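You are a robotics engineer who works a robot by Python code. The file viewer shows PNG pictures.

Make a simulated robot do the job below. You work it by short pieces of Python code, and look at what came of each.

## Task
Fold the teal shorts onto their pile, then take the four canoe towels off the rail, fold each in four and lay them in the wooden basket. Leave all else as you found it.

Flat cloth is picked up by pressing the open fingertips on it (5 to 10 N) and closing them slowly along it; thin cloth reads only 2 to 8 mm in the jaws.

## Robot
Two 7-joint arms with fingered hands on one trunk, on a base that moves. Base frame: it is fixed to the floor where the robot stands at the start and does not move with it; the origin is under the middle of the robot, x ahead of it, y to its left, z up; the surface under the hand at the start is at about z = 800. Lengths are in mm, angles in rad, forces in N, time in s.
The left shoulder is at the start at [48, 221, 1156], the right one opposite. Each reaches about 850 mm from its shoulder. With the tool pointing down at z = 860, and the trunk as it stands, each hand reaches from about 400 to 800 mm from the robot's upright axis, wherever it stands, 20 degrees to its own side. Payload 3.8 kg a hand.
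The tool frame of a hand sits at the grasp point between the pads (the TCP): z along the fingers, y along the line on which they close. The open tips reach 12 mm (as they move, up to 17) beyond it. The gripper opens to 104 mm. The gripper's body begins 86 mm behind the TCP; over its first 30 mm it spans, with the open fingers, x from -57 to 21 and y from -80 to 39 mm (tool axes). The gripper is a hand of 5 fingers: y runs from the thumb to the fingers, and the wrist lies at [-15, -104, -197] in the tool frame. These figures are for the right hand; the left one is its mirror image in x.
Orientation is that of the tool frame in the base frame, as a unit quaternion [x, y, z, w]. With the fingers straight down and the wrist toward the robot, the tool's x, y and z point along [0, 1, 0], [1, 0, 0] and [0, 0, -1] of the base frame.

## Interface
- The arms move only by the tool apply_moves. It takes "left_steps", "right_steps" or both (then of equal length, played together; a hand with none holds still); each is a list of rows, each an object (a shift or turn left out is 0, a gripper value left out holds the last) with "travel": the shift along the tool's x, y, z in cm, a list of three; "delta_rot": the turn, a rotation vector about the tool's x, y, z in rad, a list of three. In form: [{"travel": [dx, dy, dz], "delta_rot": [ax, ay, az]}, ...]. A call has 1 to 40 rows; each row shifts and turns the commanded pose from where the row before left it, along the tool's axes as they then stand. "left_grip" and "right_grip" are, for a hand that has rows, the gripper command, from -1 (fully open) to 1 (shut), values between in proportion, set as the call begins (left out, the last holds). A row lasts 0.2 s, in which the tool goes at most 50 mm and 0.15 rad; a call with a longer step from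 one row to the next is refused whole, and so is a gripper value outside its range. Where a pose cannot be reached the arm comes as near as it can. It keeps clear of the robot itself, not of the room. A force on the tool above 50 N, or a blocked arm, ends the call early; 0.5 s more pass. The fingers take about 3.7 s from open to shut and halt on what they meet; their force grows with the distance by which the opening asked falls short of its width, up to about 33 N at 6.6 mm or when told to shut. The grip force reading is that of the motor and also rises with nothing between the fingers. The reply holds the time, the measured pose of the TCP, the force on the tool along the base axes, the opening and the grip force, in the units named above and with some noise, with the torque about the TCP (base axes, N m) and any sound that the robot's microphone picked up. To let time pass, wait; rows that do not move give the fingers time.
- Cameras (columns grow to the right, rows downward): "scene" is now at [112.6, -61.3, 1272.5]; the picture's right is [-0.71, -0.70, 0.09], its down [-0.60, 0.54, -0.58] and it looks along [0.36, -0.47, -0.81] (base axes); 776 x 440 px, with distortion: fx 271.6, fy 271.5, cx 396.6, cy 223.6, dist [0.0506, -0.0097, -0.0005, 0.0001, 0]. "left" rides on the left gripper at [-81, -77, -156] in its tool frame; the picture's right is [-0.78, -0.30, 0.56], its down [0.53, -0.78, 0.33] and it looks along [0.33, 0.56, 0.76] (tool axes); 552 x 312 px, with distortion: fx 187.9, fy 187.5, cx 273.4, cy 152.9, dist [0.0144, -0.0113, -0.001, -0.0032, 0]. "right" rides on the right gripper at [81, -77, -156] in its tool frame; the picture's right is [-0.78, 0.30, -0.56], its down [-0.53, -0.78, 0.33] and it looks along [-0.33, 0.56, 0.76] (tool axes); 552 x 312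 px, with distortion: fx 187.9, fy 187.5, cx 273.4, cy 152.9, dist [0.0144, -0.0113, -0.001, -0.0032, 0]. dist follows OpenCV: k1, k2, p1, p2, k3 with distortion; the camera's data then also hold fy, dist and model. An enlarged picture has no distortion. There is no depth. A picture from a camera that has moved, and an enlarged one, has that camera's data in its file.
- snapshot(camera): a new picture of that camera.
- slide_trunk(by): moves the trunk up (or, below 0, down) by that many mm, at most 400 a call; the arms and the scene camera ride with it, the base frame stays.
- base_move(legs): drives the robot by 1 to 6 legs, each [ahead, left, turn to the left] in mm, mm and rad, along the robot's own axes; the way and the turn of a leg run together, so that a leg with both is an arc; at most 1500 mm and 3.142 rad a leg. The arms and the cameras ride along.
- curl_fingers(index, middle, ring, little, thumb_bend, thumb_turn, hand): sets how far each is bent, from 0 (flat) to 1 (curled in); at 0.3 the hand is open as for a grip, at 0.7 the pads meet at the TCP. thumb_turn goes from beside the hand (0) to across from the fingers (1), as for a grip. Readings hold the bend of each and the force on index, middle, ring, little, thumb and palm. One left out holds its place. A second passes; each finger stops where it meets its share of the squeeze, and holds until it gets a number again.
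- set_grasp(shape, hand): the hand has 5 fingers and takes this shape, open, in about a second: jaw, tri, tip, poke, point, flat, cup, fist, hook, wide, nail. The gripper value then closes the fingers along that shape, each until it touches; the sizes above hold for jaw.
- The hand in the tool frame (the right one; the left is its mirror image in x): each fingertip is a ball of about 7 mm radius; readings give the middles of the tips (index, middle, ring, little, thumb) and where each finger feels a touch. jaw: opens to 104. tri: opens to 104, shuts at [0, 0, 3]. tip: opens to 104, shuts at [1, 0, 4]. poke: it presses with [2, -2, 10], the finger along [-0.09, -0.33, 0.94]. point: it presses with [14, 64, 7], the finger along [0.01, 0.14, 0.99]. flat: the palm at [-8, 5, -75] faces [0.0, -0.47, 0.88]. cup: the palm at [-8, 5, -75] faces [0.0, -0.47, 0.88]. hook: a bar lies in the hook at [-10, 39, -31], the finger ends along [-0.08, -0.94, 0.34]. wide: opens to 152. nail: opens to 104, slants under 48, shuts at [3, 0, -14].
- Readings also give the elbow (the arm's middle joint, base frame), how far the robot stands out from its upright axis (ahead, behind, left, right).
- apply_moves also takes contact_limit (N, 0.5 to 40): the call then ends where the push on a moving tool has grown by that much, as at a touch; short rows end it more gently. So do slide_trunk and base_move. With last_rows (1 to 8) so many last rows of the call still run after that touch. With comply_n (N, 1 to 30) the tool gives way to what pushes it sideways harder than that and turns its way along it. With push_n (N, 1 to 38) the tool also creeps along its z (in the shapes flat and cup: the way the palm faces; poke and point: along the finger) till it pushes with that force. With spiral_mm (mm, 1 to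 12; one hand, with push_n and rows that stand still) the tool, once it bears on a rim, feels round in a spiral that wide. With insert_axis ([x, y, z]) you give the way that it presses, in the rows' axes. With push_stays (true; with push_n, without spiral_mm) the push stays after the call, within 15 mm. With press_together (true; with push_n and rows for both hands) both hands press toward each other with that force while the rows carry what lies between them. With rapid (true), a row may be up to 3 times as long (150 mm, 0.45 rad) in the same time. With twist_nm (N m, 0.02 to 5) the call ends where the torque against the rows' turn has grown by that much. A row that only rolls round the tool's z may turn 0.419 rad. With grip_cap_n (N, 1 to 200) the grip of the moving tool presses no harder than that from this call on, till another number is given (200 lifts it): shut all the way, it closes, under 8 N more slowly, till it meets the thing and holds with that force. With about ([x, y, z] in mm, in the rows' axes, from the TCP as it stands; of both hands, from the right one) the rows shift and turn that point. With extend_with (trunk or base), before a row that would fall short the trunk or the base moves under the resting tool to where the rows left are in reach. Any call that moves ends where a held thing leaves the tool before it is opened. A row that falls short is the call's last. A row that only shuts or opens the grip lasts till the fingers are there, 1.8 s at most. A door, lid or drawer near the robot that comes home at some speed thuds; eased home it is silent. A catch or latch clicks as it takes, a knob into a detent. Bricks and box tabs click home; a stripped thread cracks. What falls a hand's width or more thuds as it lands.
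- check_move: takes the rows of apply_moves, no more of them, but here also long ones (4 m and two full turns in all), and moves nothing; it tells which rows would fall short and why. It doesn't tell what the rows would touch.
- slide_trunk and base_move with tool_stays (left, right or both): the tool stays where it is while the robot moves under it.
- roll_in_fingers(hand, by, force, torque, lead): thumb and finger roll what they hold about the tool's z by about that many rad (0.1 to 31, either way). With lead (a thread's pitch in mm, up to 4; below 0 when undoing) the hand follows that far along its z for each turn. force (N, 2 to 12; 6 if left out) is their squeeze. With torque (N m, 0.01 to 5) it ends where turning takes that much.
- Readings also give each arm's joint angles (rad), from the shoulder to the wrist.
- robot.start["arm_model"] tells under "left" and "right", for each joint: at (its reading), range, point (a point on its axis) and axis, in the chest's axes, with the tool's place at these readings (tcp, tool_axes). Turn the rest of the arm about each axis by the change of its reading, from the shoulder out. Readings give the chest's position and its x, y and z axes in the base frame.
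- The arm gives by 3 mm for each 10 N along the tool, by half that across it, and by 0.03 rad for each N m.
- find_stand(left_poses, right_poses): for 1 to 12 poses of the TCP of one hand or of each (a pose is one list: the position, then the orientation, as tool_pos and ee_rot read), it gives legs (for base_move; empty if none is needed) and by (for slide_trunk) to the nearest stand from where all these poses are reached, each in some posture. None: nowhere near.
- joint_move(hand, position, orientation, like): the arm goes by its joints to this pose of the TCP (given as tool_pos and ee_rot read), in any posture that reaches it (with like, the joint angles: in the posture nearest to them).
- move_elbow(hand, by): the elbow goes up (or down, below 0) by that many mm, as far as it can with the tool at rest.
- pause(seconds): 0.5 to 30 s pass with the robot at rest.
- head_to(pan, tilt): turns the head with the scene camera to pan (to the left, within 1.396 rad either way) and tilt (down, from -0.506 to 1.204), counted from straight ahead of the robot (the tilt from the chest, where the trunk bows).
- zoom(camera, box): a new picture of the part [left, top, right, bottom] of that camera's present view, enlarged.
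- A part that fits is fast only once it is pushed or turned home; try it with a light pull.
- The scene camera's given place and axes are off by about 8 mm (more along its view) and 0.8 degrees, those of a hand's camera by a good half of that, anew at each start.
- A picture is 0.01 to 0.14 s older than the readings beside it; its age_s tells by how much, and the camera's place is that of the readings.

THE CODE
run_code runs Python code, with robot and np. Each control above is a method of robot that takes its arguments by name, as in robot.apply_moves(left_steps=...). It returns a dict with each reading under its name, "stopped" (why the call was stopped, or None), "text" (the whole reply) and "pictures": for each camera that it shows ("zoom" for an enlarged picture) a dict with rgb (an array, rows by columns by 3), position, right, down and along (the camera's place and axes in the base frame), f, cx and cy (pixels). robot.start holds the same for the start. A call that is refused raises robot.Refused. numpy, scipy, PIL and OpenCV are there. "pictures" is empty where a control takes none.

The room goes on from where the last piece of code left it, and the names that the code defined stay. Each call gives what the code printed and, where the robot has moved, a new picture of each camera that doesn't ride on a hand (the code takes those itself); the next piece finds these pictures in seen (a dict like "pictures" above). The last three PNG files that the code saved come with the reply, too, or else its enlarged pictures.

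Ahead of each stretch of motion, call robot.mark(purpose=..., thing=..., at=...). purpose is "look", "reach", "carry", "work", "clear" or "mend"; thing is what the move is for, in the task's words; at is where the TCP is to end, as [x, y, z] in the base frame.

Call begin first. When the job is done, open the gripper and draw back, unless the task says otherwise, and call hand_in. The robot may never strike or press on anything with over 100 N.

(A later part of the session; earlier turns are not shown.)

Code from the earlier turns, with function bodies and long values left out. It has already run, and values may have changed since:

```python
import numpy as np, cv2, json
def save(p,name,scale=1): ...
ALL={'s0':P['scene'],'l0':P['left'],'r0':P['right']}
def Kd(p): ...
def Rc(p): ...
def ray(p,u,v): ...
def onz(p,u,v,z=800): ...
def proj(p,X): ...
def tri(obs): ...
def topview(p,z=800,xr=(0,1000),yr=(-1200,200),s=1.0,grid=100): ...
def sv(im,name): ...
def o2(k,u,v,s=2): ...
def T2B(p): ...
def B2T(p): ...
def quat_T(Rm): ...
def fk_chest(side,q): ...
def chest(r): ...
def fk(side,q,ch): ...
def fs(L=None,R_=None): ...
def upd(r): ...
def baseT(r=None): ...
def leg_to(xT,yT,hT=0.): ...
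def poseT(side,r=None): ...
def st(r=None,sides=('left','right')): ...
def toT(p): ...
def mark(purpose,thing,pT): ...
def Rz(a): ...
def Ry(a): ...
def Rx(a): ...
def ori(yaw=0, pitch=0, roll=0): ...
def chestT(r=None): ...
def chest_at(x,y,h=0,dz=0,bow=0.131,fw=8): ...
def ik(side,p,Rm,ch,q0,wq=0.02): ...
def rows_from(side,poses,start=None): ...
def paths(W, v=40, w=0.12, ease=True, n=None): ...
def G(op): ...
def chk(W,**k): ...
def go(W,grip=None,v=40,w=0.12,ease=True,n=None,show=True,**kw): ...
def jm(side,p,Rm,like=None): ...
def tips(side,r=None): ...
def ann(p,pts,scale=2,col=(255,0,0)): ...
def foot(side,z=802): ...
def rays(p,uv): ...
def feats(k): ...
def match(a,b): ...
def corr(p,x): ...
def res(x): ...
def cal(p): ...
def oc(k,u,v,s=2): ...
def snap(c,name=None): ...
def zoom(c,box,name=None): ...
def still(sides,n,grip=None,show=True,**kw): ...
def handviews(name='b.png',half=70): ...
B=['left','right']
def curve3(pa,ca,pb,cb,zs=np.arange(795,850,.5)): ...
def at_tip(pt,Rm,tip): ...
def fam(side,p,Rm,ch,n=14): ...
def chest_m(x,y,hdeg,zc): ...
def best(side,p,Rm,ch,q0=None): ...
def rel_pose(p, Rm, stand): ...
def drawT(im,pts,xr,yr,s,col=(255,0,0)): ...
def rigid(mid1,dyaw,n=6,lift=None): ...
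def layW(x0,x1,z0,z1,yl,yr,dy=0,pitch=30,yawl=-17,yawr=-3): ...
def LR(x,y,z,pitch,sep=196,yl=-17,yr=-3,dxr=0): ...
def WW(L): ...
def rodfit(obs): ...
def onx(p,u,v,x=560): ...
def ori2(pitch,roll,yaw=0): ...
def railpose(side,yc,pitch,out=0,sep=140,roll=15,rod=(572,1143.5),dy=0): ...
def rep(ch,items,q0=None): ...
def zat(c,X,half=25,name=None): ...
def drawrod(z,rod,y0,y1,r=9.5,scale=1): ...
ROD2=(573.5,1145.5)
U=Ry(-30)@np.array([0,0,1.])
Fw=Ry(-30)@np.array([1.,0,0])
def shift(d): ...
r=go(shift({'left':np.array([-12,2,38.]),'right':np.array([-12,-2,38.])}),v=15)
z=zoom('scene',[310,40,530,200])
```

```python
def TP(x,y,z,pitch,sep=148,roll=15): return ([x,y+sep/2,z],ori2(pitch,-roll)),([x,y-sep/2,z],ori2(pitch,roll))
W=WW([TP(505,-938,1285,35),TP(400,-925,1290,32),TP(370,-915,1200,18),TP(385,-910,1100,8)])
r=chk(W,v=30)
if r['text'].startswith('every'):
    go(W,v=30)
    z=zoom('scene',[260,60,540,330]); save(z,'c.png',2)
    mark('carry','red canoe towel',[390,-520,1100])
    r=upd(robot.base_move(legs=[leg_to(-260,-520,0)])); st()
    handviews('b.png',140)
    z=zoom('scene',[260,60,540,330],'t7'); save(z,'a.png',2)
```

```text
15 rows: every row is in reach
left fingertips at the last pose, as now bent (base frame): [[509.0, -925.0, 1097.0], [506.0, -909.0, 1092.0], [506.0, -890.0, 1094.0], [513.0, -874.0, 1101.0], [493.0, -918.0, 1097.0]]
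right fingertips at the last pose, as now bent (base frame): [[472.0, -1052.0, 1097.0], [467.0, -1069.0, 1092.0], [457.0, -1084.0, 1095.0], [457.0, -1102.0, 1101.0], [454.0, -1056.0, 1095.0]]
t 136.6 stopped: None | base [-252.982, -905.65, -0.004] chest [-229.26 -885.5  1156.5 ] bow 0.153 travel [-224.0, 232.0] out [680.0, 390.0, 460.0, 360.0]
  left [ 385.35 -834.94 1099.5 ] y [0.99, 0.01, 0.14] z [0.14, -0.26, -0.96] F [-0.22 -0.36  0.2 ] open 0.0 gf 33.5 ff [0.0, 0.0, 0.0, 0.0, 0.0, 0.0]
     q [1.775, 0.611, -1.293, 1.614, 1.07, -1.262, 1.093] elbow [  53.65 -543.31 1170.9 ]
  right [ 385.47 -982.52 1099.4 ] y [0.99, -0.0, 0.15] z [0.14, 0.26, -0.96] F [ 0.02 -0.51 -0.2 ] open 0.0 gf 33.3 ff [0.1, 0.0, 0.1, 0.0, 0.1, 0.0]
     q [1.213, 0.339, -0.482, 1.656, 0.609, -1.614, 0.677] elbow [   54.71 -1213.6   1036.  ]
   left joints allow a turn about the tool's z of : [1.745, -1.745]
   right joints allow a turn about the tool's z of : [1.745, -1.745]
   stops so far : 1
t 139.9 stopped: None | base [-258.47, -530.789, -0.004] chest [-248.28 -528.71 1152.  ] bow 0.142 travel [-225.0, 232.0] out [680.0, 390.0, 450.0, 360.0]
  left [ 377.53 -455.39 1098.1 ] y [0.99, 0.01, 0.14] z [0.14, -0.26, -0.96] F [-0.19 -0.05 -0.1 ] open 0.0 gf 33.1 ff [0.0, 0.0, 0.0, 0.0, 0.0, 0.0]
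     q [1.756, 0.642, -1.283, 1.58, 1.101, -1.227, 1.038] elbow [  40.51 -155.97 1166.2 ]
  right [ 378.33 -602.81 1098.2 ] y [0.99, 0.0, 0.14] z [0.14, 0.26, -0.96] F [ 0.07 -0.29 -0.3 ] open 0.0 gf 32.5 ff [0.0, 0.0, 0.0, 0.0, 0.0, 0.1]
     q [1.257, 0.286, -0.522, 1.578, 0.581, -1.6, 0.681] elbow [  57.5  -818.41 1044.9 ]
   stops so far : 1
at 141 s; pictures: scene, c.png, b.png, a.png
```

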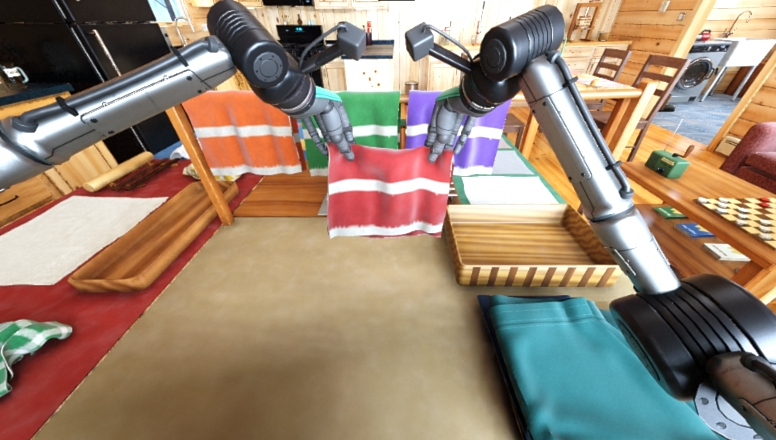

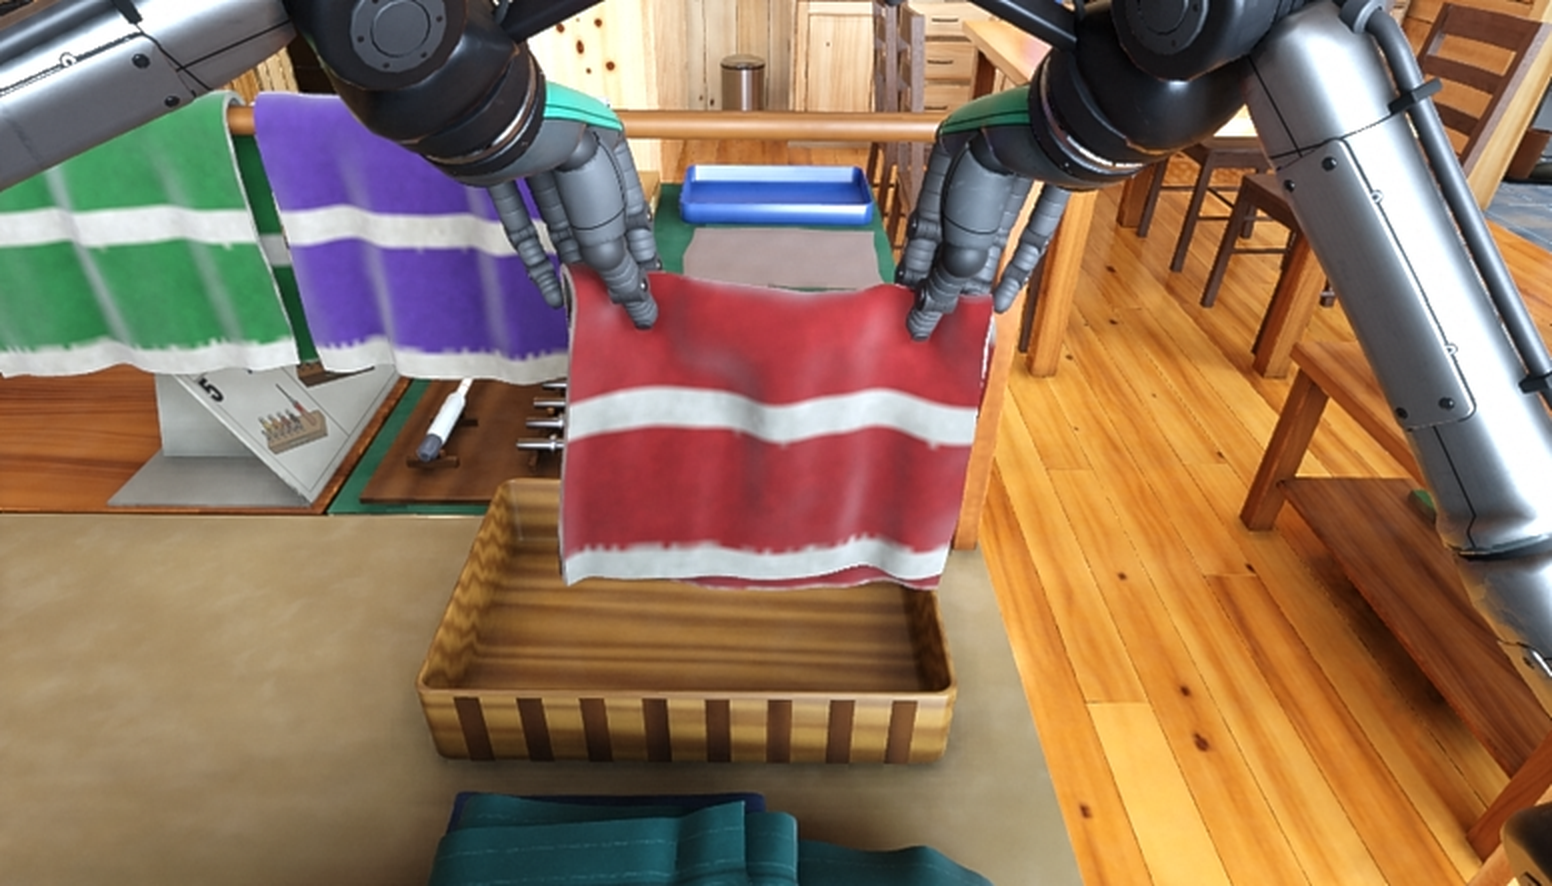

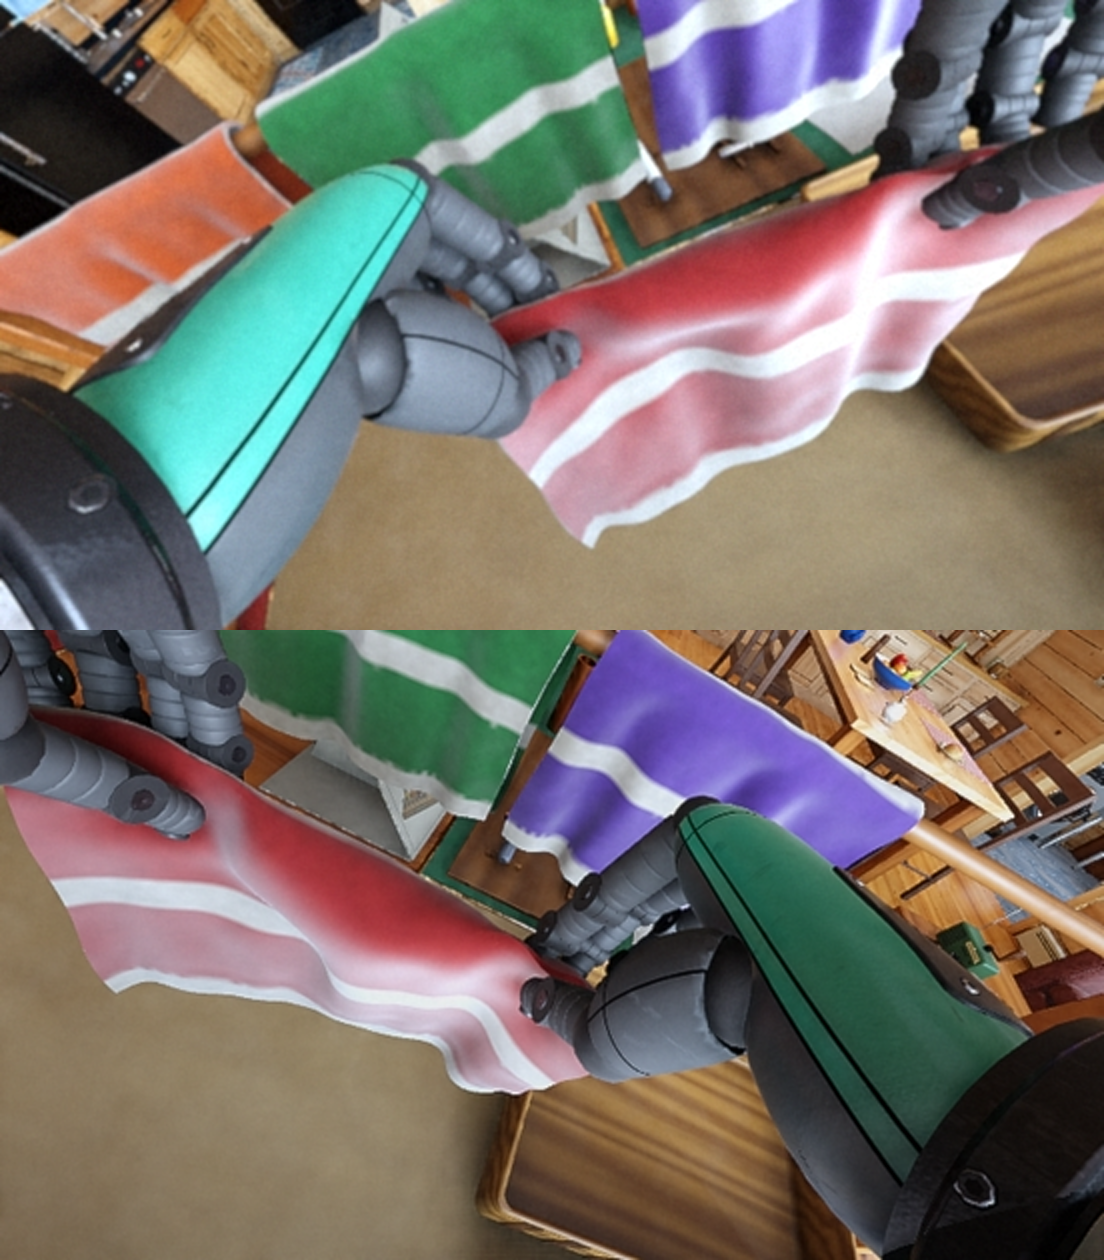

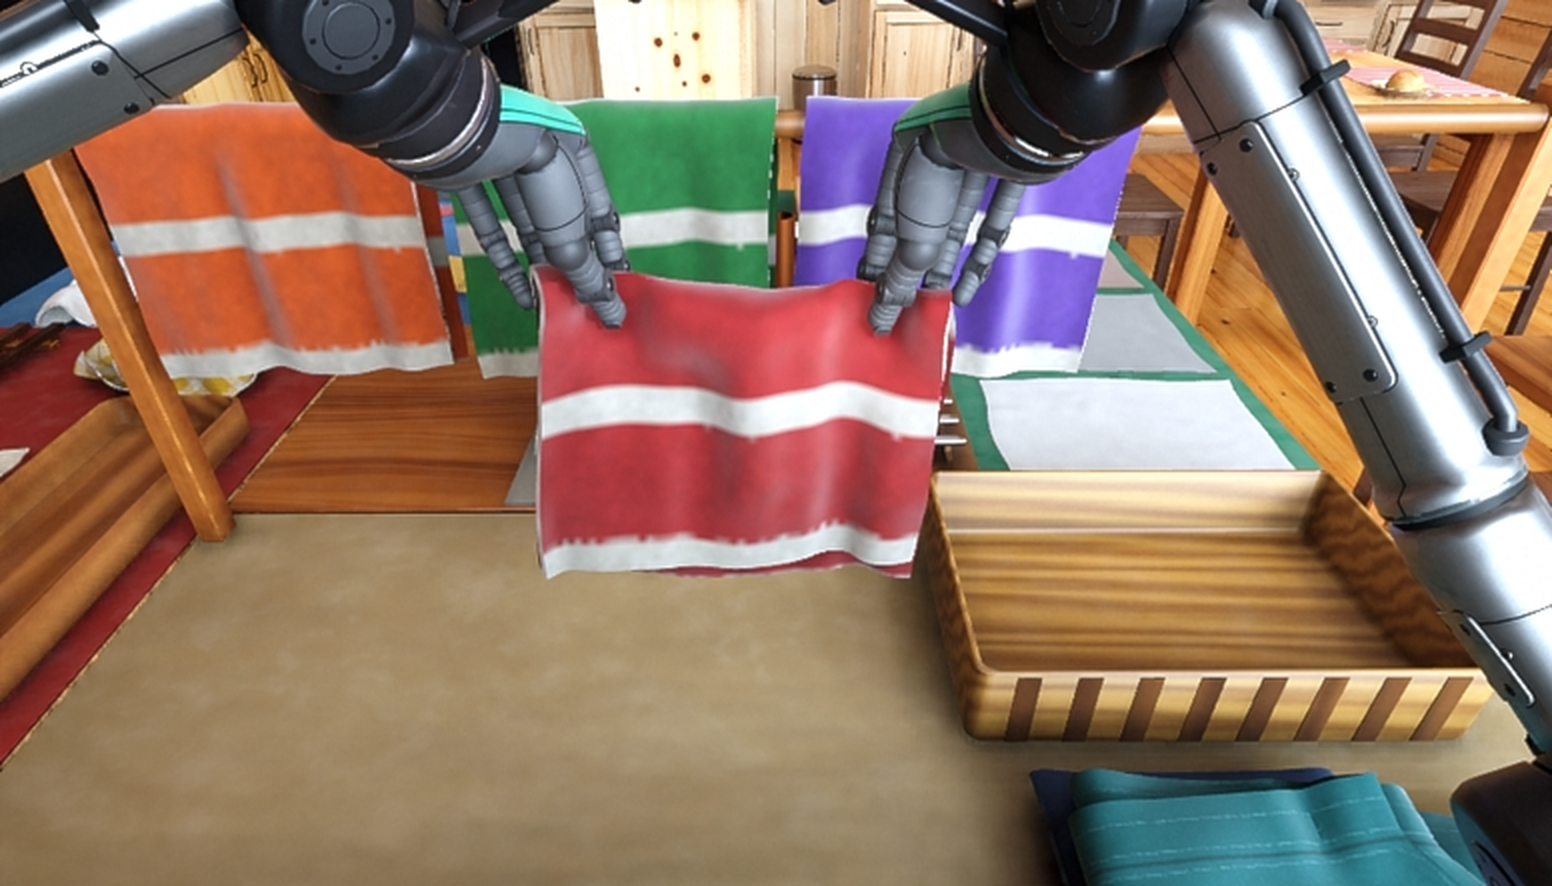

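```python
print(tri([oc('t7',548,578),oc('hleft',591,547),oc('hright',117,992-630)]))
yc=-515
W=WW([TP(405,yc-5,1030,8),TP(408,yc,984,8),TP(360,yc,970,14),TP(290,yc,912,24),TP(200,yc,828,30)])
r=chk(W,v=25)
if r['text'].startswith('every'):
    mark('work','red canoe towel',[200,yc,828])
    go(W,v=25)
    handviews('b.png',140)
    z=zoom('scene',[260,200,540,420]); save(z,'a.png',2)
```

```text
(array([ 338.04, -406.99,  936.26]), [2.22585917287362, 7.080248543414825, 7.491931014693827])
17 rows: every row is in reach
left fingertips at the last pose, as now bent (base frame): [[419.0, -498.0, 831.0], [419.0, -482.0, 824.0], [418.0, -463.0, 824.0], [423.0, -446.0, 832.0], [405.0, -491.0, 825.0]]
right fingertips at the last pose, as now bent (base frame): [[383.0, -625.0, 828.0], [380.0, -643.0, 823.0], [370.0, -658.0, 824.0], [367.0, -675.0, 831.0], [368.0, -629.0, 820.0]]
t 148.2 stopped: None | base [-258.544, -530.909, -0.004] chest [-248.69 -529.11 1152.2 ] bow 0.142 travel [-225.0, 232.0] out [490.0, 390.0, 520.0, 440.0]
  left [ 201.46 -440.01  827.9 ] y [0.86, 0.01, 0.5] z [0.49, -0.26, -0.83] F [0.19 0.05 0.2 ] open 0.0 gf 33.4 ff [0.0, 0.1, 0.0, 0.0, 0.1, 0.1]
     q [0.951, 1.028, -1.555, 2.274, -0.41, -1.059, 1.857] elbow [ -81.26  -73.51 1026.2 ]
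  right [ 201.84 -587.42  828.5 ] y [0.87, -0.0, 0.5] z [0.48, 0.26, -0.84] F [ 0.21 -0.46 -0.1 ] open 0.0 gf 32.9 ff [0.0, 0.1, 0.1, 0.0, 0.0, 0.1]
     q [0.122, 0.618, -0.703, 2.246, -0.403, -0.894, 1.169] elbow [-191.8  -903.72  896.9 ]
   left joints allow a turn about the tool's z of : [5.76, -1.745]
   right joints allow a turn about the tool's z of : [1.222, -1.222]
   stops so far : 1
at 148 s; pictures: scene, b.png, a.png
```

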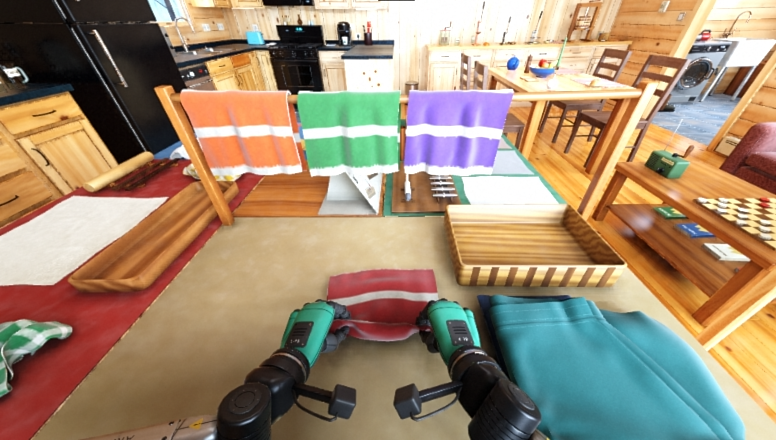

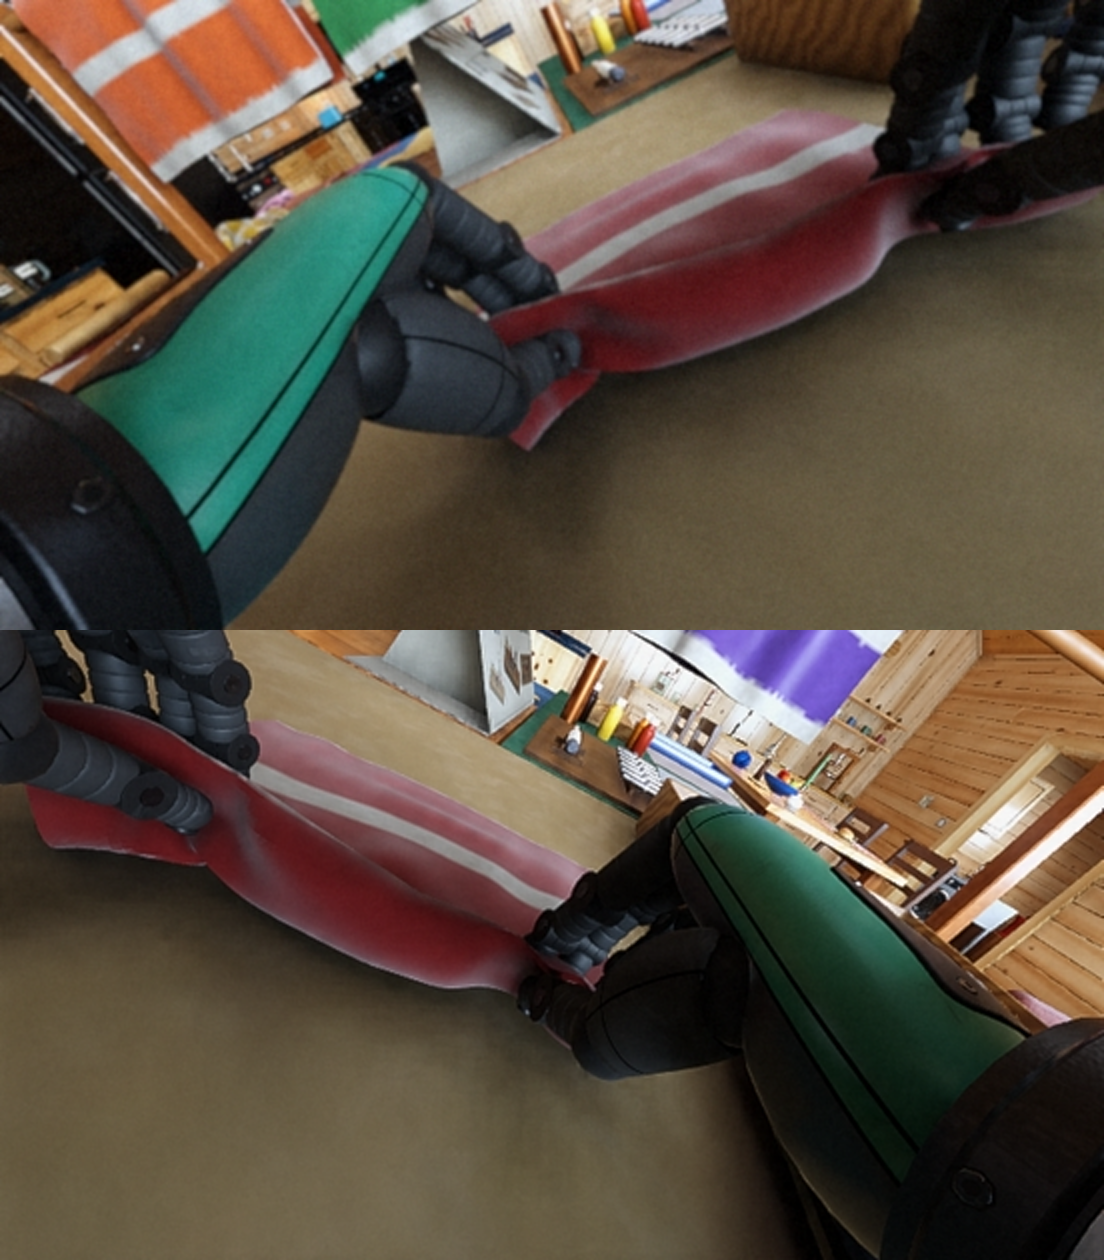

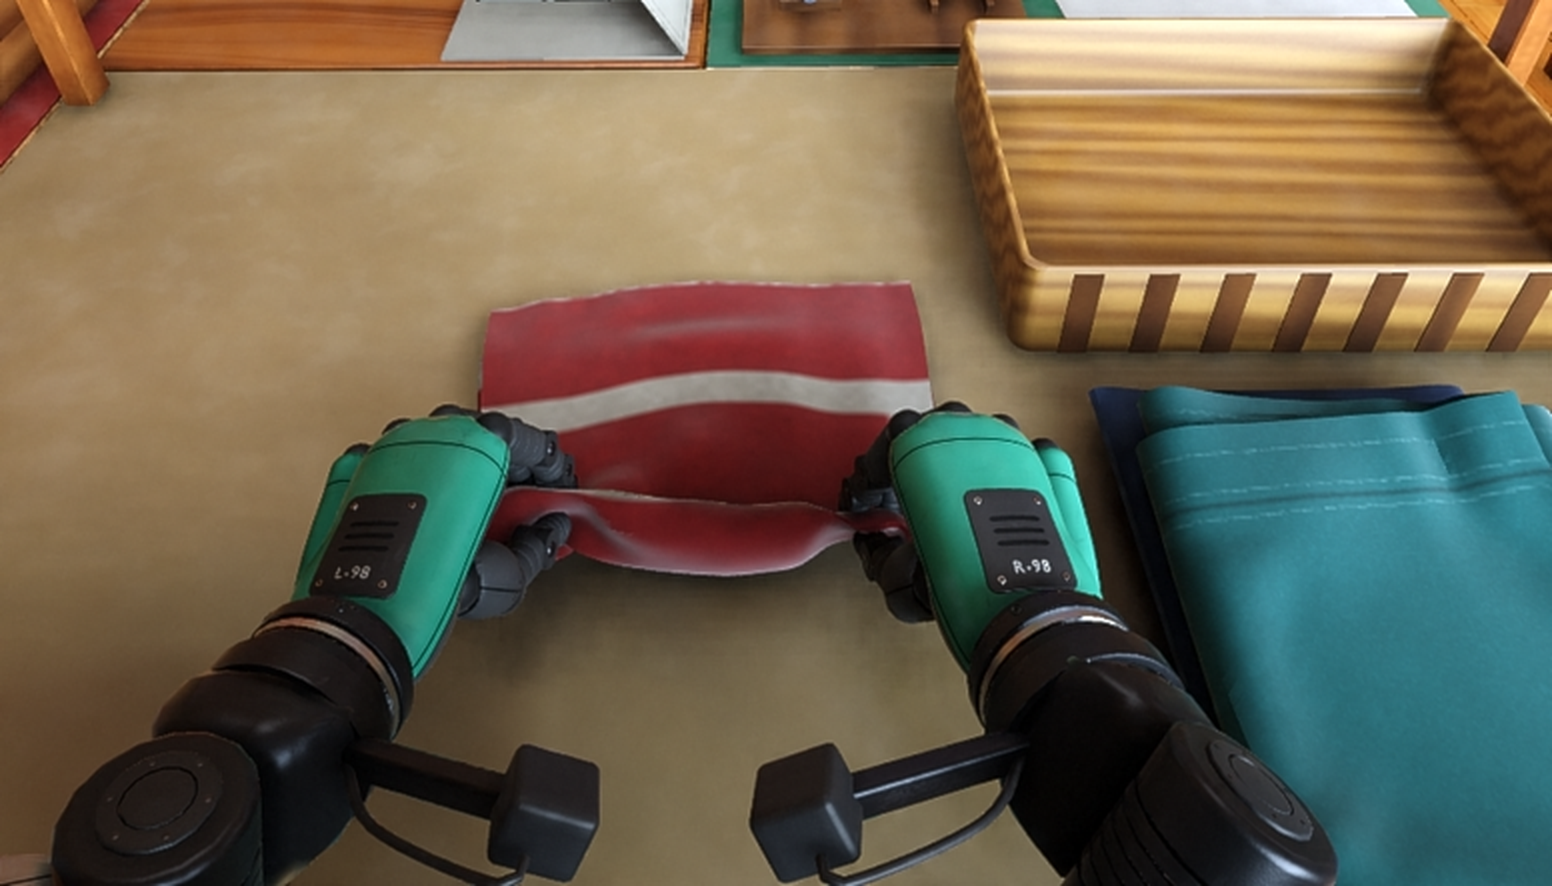

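```python
go(WW([TP(176,yc+2,828,28)]),v=15,show=False)
handviews('c.png',120)
mark('clear','red canoe towel',[160,yc,880])
go(WW([TP(166,yc+2,834,26)]),grip=G(40),n=7,ease=False,show=False)
go(WW([TP(150,yc+4,850,24),TP(160,yc+15,905,14,sep=230,roll=5)]),v=25)
handviews('b.png',150)
z=zoom('scene',[260,200,540,420],'t8'); save(z,'a.png',2)
```

```text
t 152.1 stopped: None | base [-258.447, -530.887, -0.004] chest [-248.6  -529.09 1152.3 ] bow 0.142 travel [-225.0, 232.0] out [460.0, 390.0, 530.0, 440.0]
  left [ 150.41 -432.17  862.8 ] y [0.93, 0.0, 0.36] z [0.36, -0.22, -0.91] F [ 0.24 -0.15  0.1 ] open 41.0 gf 0.0 ff [0.0, 0.0, 0.0, 0.0, 0.1, 0.0]
     q [1.023, 1.124, -1.529, 2.51, -0.115, -1.208, 1.709] elbow [ -91.62  -57.35 1050.9 ]
  right [ 151.76 -592.4   877.4 ] y [0.95, 0.0, 0.32] z [0.32, 0.18, -0.93] F [ 0.24 -0.15 -0.3 ] open 40.3 gf 0.1 ff [0.0, 0.0, 0.0, 0.0, 0.1, 0.0]
     q [0.197, 0.593, -0.7, 2.485, -0.169, -1.349, 0.974] elbow [-172.62 -897.06  896.1 ]
   left hand out of reach, approached as far as the arm can : row 3 (row 3: joint 4 at its end (1 is at the shoulder); short by 19.0 mm and 0.07 rad)
   left joints allow a turn about the tool's z of : [0.873, -1.396]
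   right joints allow a turn about the tool's z of : [1.222, -5.76]
   stops so far : 1
at 152 s; pictures: scene, c.png, b.png, a.png
```

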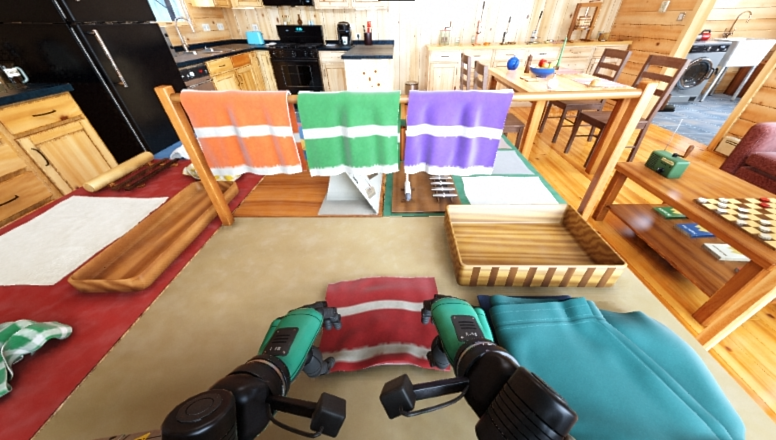

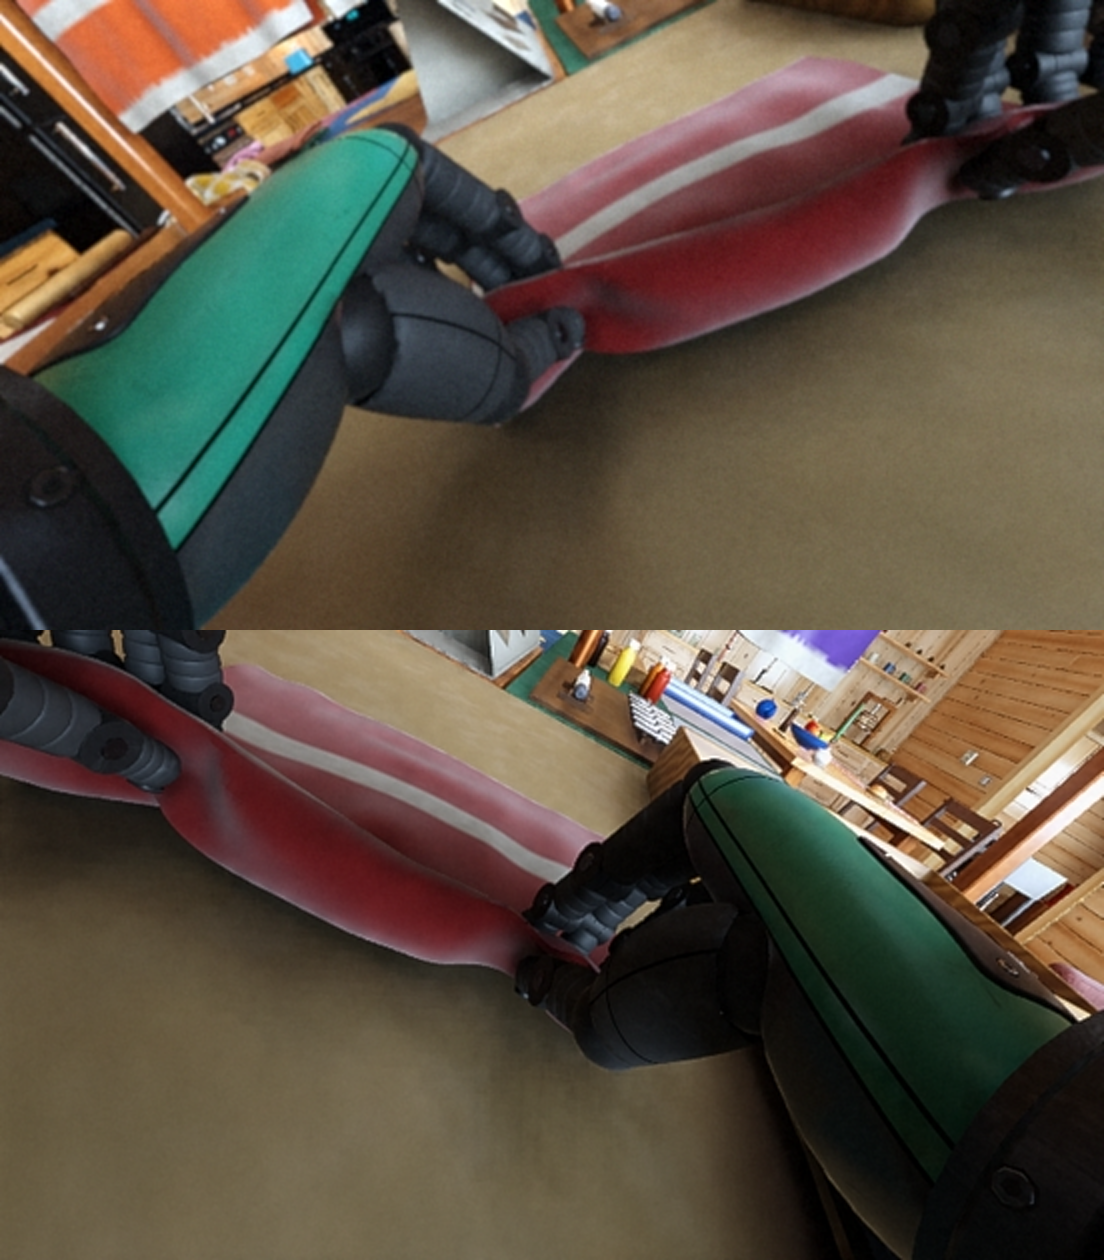

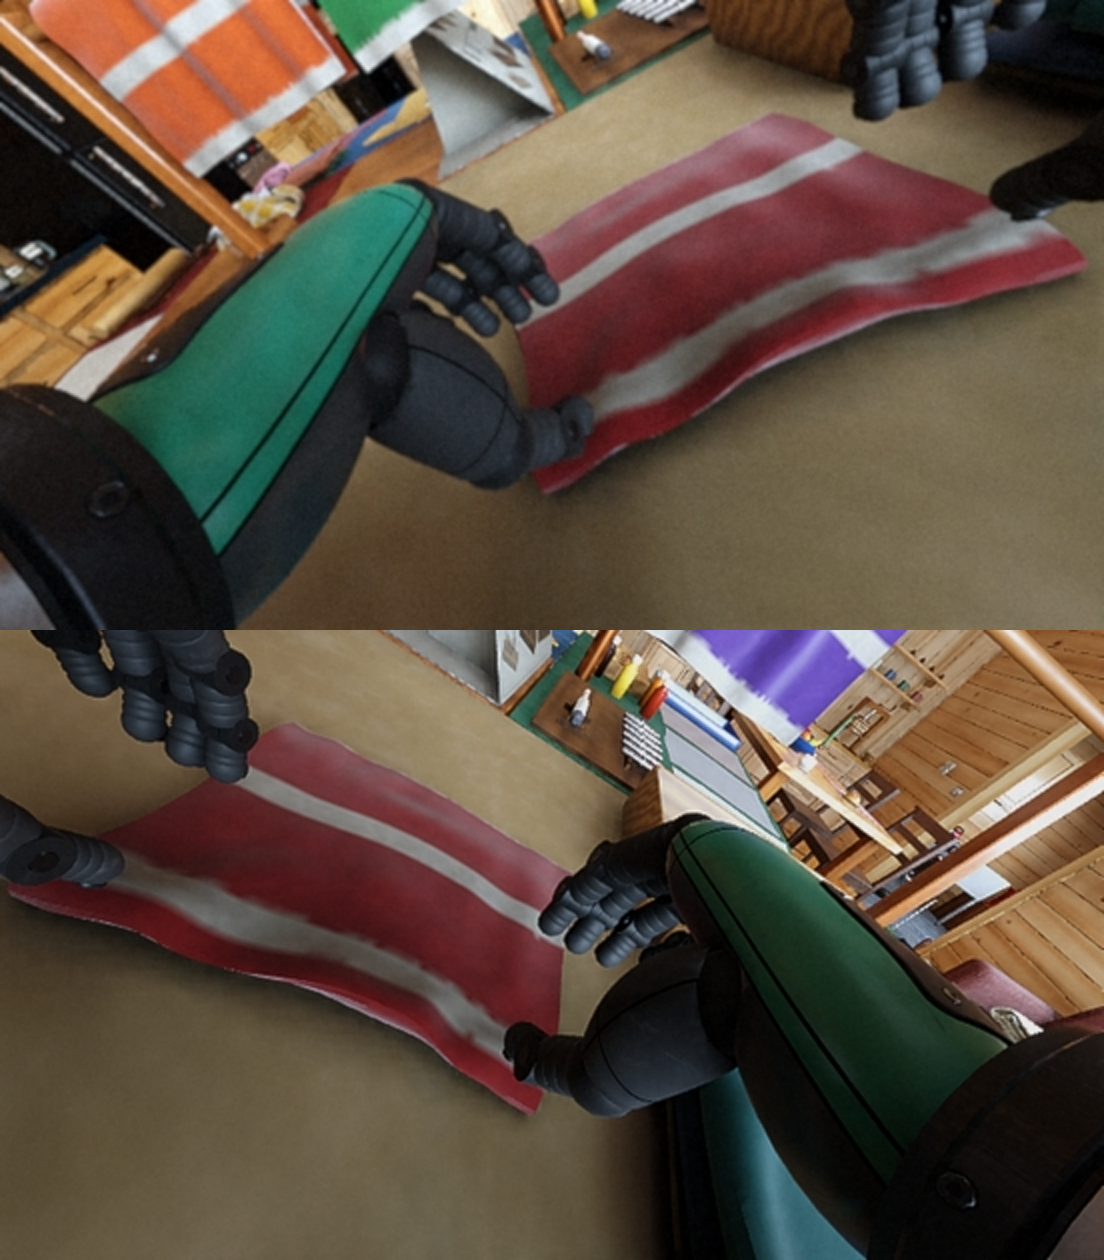

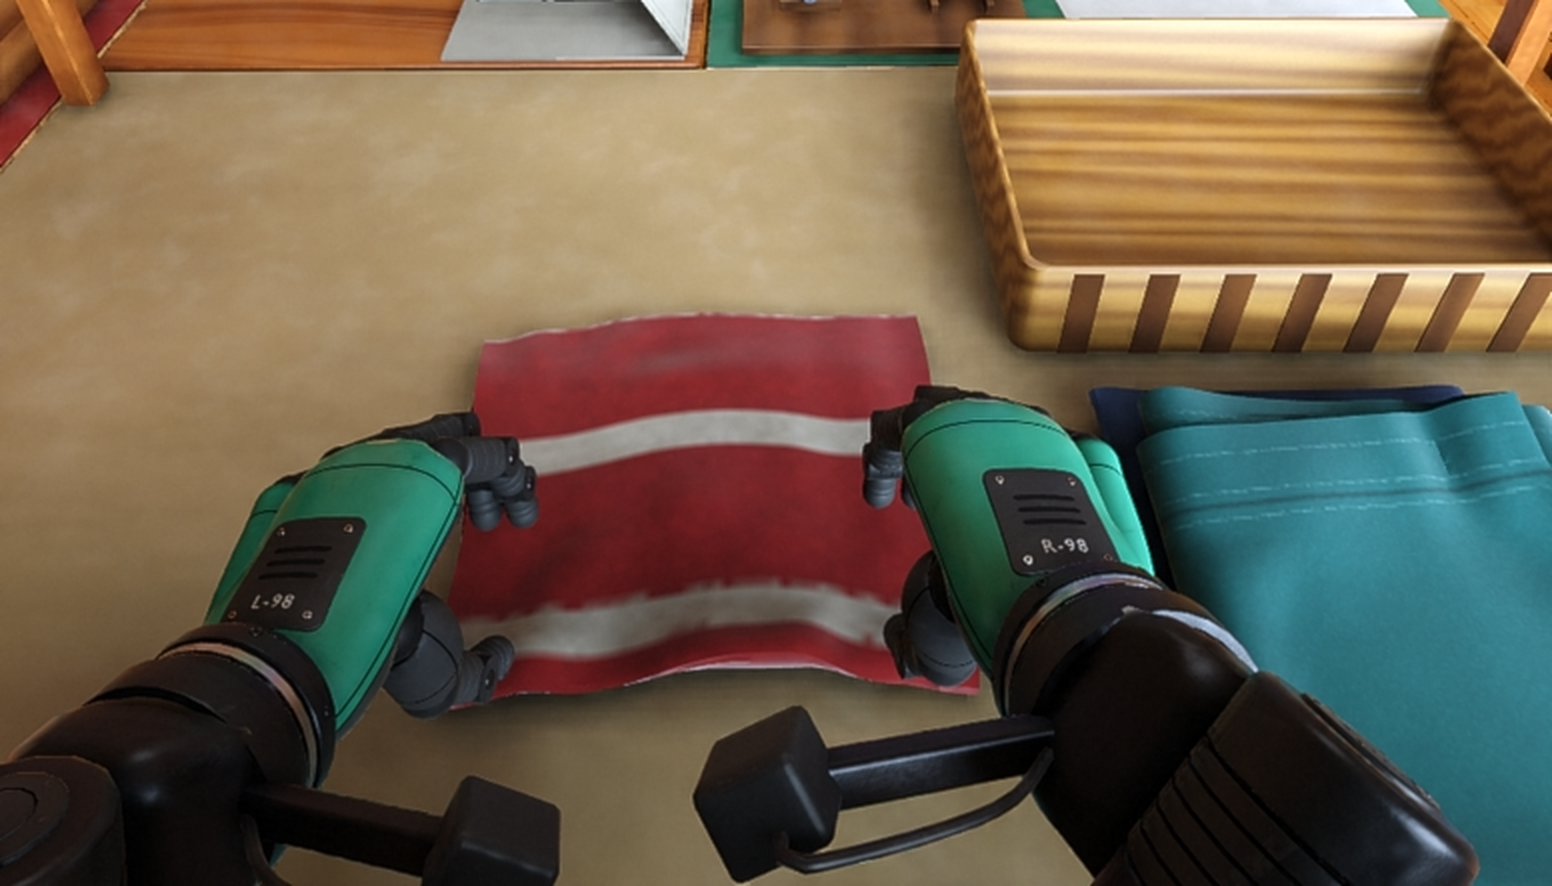

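```python
sv(topview(ALL['t8'],z=808,xr=(100,420),yr=(-680,-350),s=3,grid=50),'a.png')
print('far L',tri([oc('t8',484,341),oc('hright',295,723-630)]))
print('far R',tri([oc('t8',917,316),oc('hleft',772,112)]))
print('near R',tri([oc('t8',980,695),oc('hleft',1087,262),oc('hright',533,1114-630)]))
print('near L',tri([oc('hleft',547,493),oc('hright',9,893-630)]))
zl=zat('left',[260,-620,806],40); zr=zat('right',[260,-400,806],40)
sv(np.vstack([cv2.resize(a['rgb'],None,fx=2,fy=2,interpolation=cv2.INTER_CUBIC) for a in (zl,zr)]),'b.png')
```

```text
far L (array([ 330.59, -380.81,  804.71]), [0.5954313320017192, 0.5954313320017848])
far R (array([ 345.16, -628.92,  802.81]), [1.885574068843438, 1.8855740688433489])
near R (array([ 130.47, -627.86,  808.07]), [0.42153268999242366, 0.3795269870701621, 0.28250671319468])
near L (array([ 123.34, -401.29,  813.36]), [1.883504700971573, 1.883504700971512])
at 152 s; pictures: a.png, b.png
```

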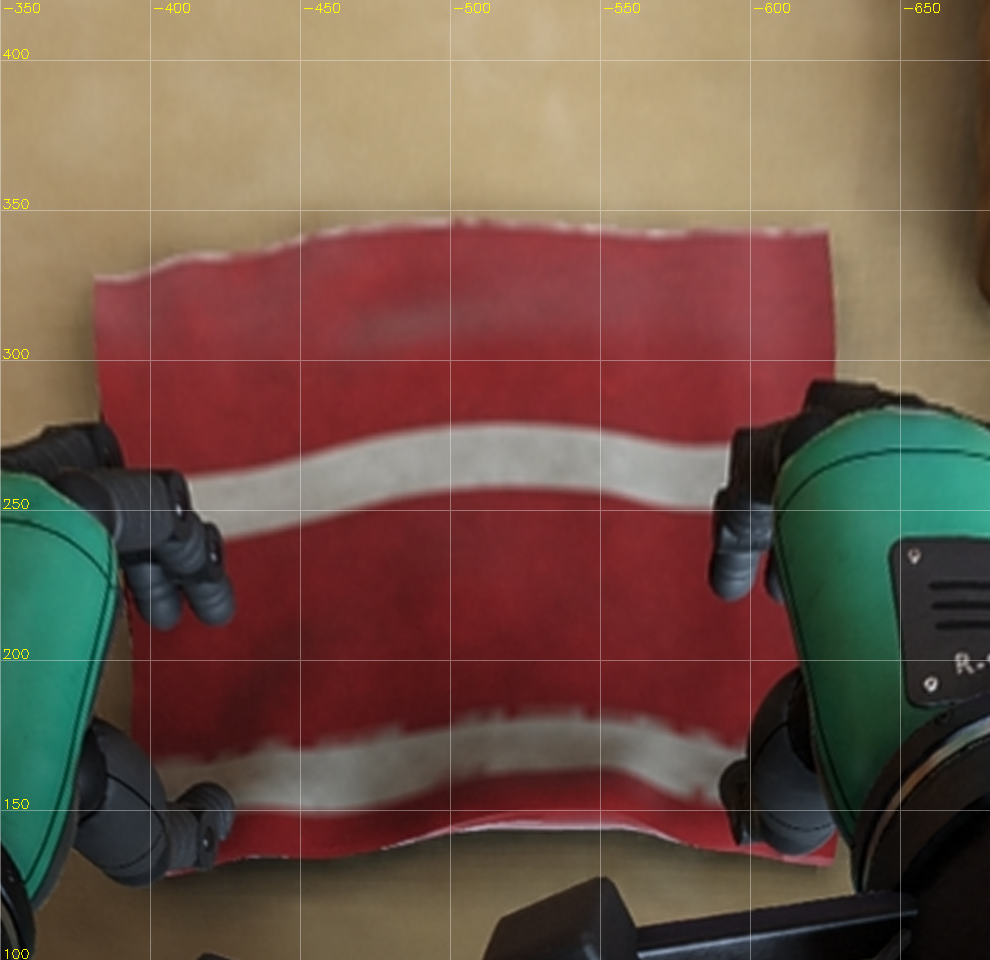

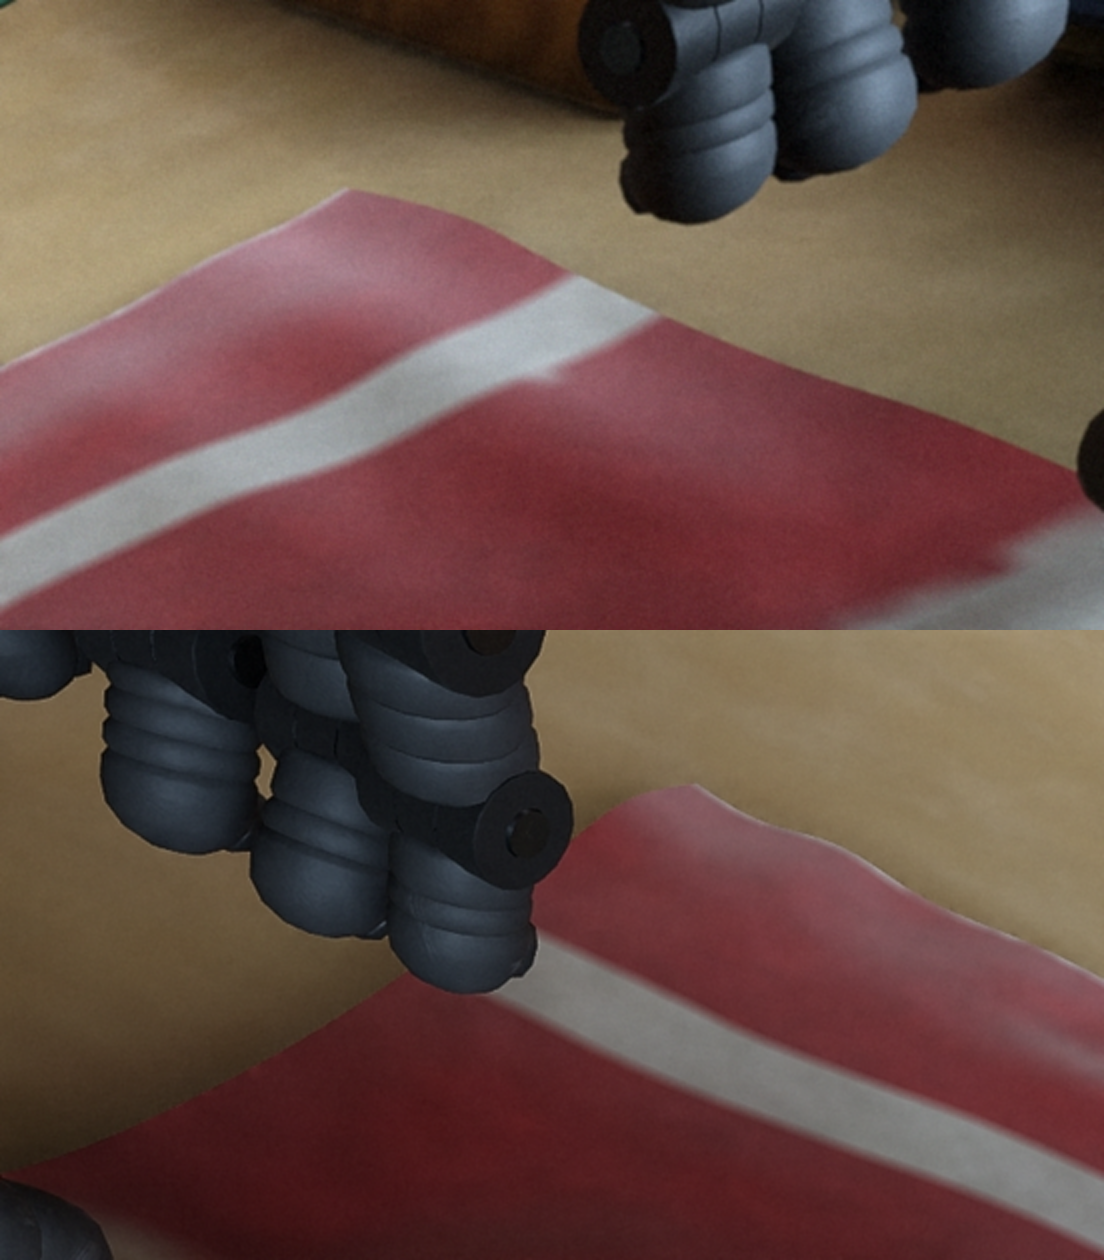

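```python
def profile(pa,pb,y,xr,zs=np.arange(796,830,.5),dy=14,win=7):
    # height along a line in x from the match of two pictures (rectified on level planes)
    xs=np.arange(xr[0]-win,xr[1]+win+1,1.); ys=np.arange(y-dy,y+dy+1,1.); X,Y=np.meshgrid(xs,ys,indexing='ij'); C=[]
    def g(p,z):
        uv=proj(p,np.c_[X.ravel(),Y.ravel(),np.full(X.size,z)]).astype(np.float32)
        im=cv2.remap(p['rgb'],uv[:,0].reshape(X.shape),uv[:,1].reshape(X.shape),cv2.INTER_LINEAR).astype(float)
        return im[...,1]/(im.sum(2)+1)
    for z in zs:
        a,b=g(pa,z),g(pb,z); row=[]
        for i in range(win,len(xs)-win):
            u=a[i-win:i+win+1].ravel();v=b[i-win:i+win+1].ravel();u=u-u.mean();v=v-v.mean(); row.append((u@v)/np.sqrt((u@u)*(v@v)+1e-9)*(u.std()>0.015))
        C.append(row)
    C=np.array(C); return [(int(x),float(zs[C[:,i].argmax()])) for i,x in enumerate(xs[win:-win]) if C[:,i].max()>0.9 and i%5==0]
zs_=zoom('scene',[310,265,460,385],'t9'); zl=zat('left',[220,-500,806],75); zr=zat('right',[220,-520,806],75)
for y in (-450,-510,-565):
    print(y,'L',profile(zs_,zl,y,(130,290))); print(y,'R',profile(zs_,zr,y,(130,290)))
save(zs_,'a.png',2)
```

```text
-450 L [(150, 798.0), (155, 796.0), (160, 796.0), (170, 798.0), (175, 797.5), (180, 796.0), (245, 797.0), (250, 796.0), (255, 796.0), (260, 796.0), (270, 796.0), (275, 796.5), (280, 796.5), (285, 796.0)]
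-450 R [(130, 803.0), (135, 797.5), (140, 797.5), (145, 807.5), (150, 804.0), (155, 803.0), (160, 798.5), (165, 808.0), (170, 807.5), (175, 806.0), (180, 803.5), (235, 809.5), (240, 807.5), (245, 807.0), (250, 807.0), (255, 806.5), (260, 807.0), (265, 806.5), (270, 806.5), (275, 807.0)]
-510 L [(150, 796.0), (155, 811.0), (160, 802.5), (165, 796.0), (170, 796.0), (180, 796.0), (185, 796.0), (190, 796.0), (260, 798.0), (265, 797.5), (270, 798.0), (280, 798.5), (285, 799.0), (290, 799.0)]
-510 R [(135, 812.5), (140, 805.5), (145, 805.5), (150, 804.0), (155, 812.0), (160, 810.0), (165, 807.5), (170, 804.5), (175, 803.5), (180, 802.5), (185, 802.5), (190, 801.0), (195, 796.5), (250, 807.5), (255, 806.0), (260, 806.0), (265, 806.5), (270, 810.0), (275, 805.0), (280, 806.0), (285, 806.0)]
-565 L [(140, 803.0), (145, 800.5), (150, 796.5), (155, 810.5), (160, 809.5), (165, 807.0), (170, 804.5), (180, 803.5), (185, 801.5), (190, 798.0), (250, 802.0), (255, 801.5), (260, 801.5), (265, 801.5), (270, 802.5), (275, 801.0), (280, 801.5), (285, 801.0)]
-565 R [(140, 805.5), (145, 802.0), (150, 798.5), (155, 809.5), (160, 807.5), (165, 808.5), (170, 806.5), (175, 804.5), (180, 803.5), (185, 802.5), (190, 801.5), (195, 796.0), (245, 806.5), (250, 805.5), (255, 806.0), (260, 807.0), (265, 809.0), (270, 805.0), (275, 806.0), (280, 806.0), (285, 805.0)]
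at 152 s; pictures: a.png
```

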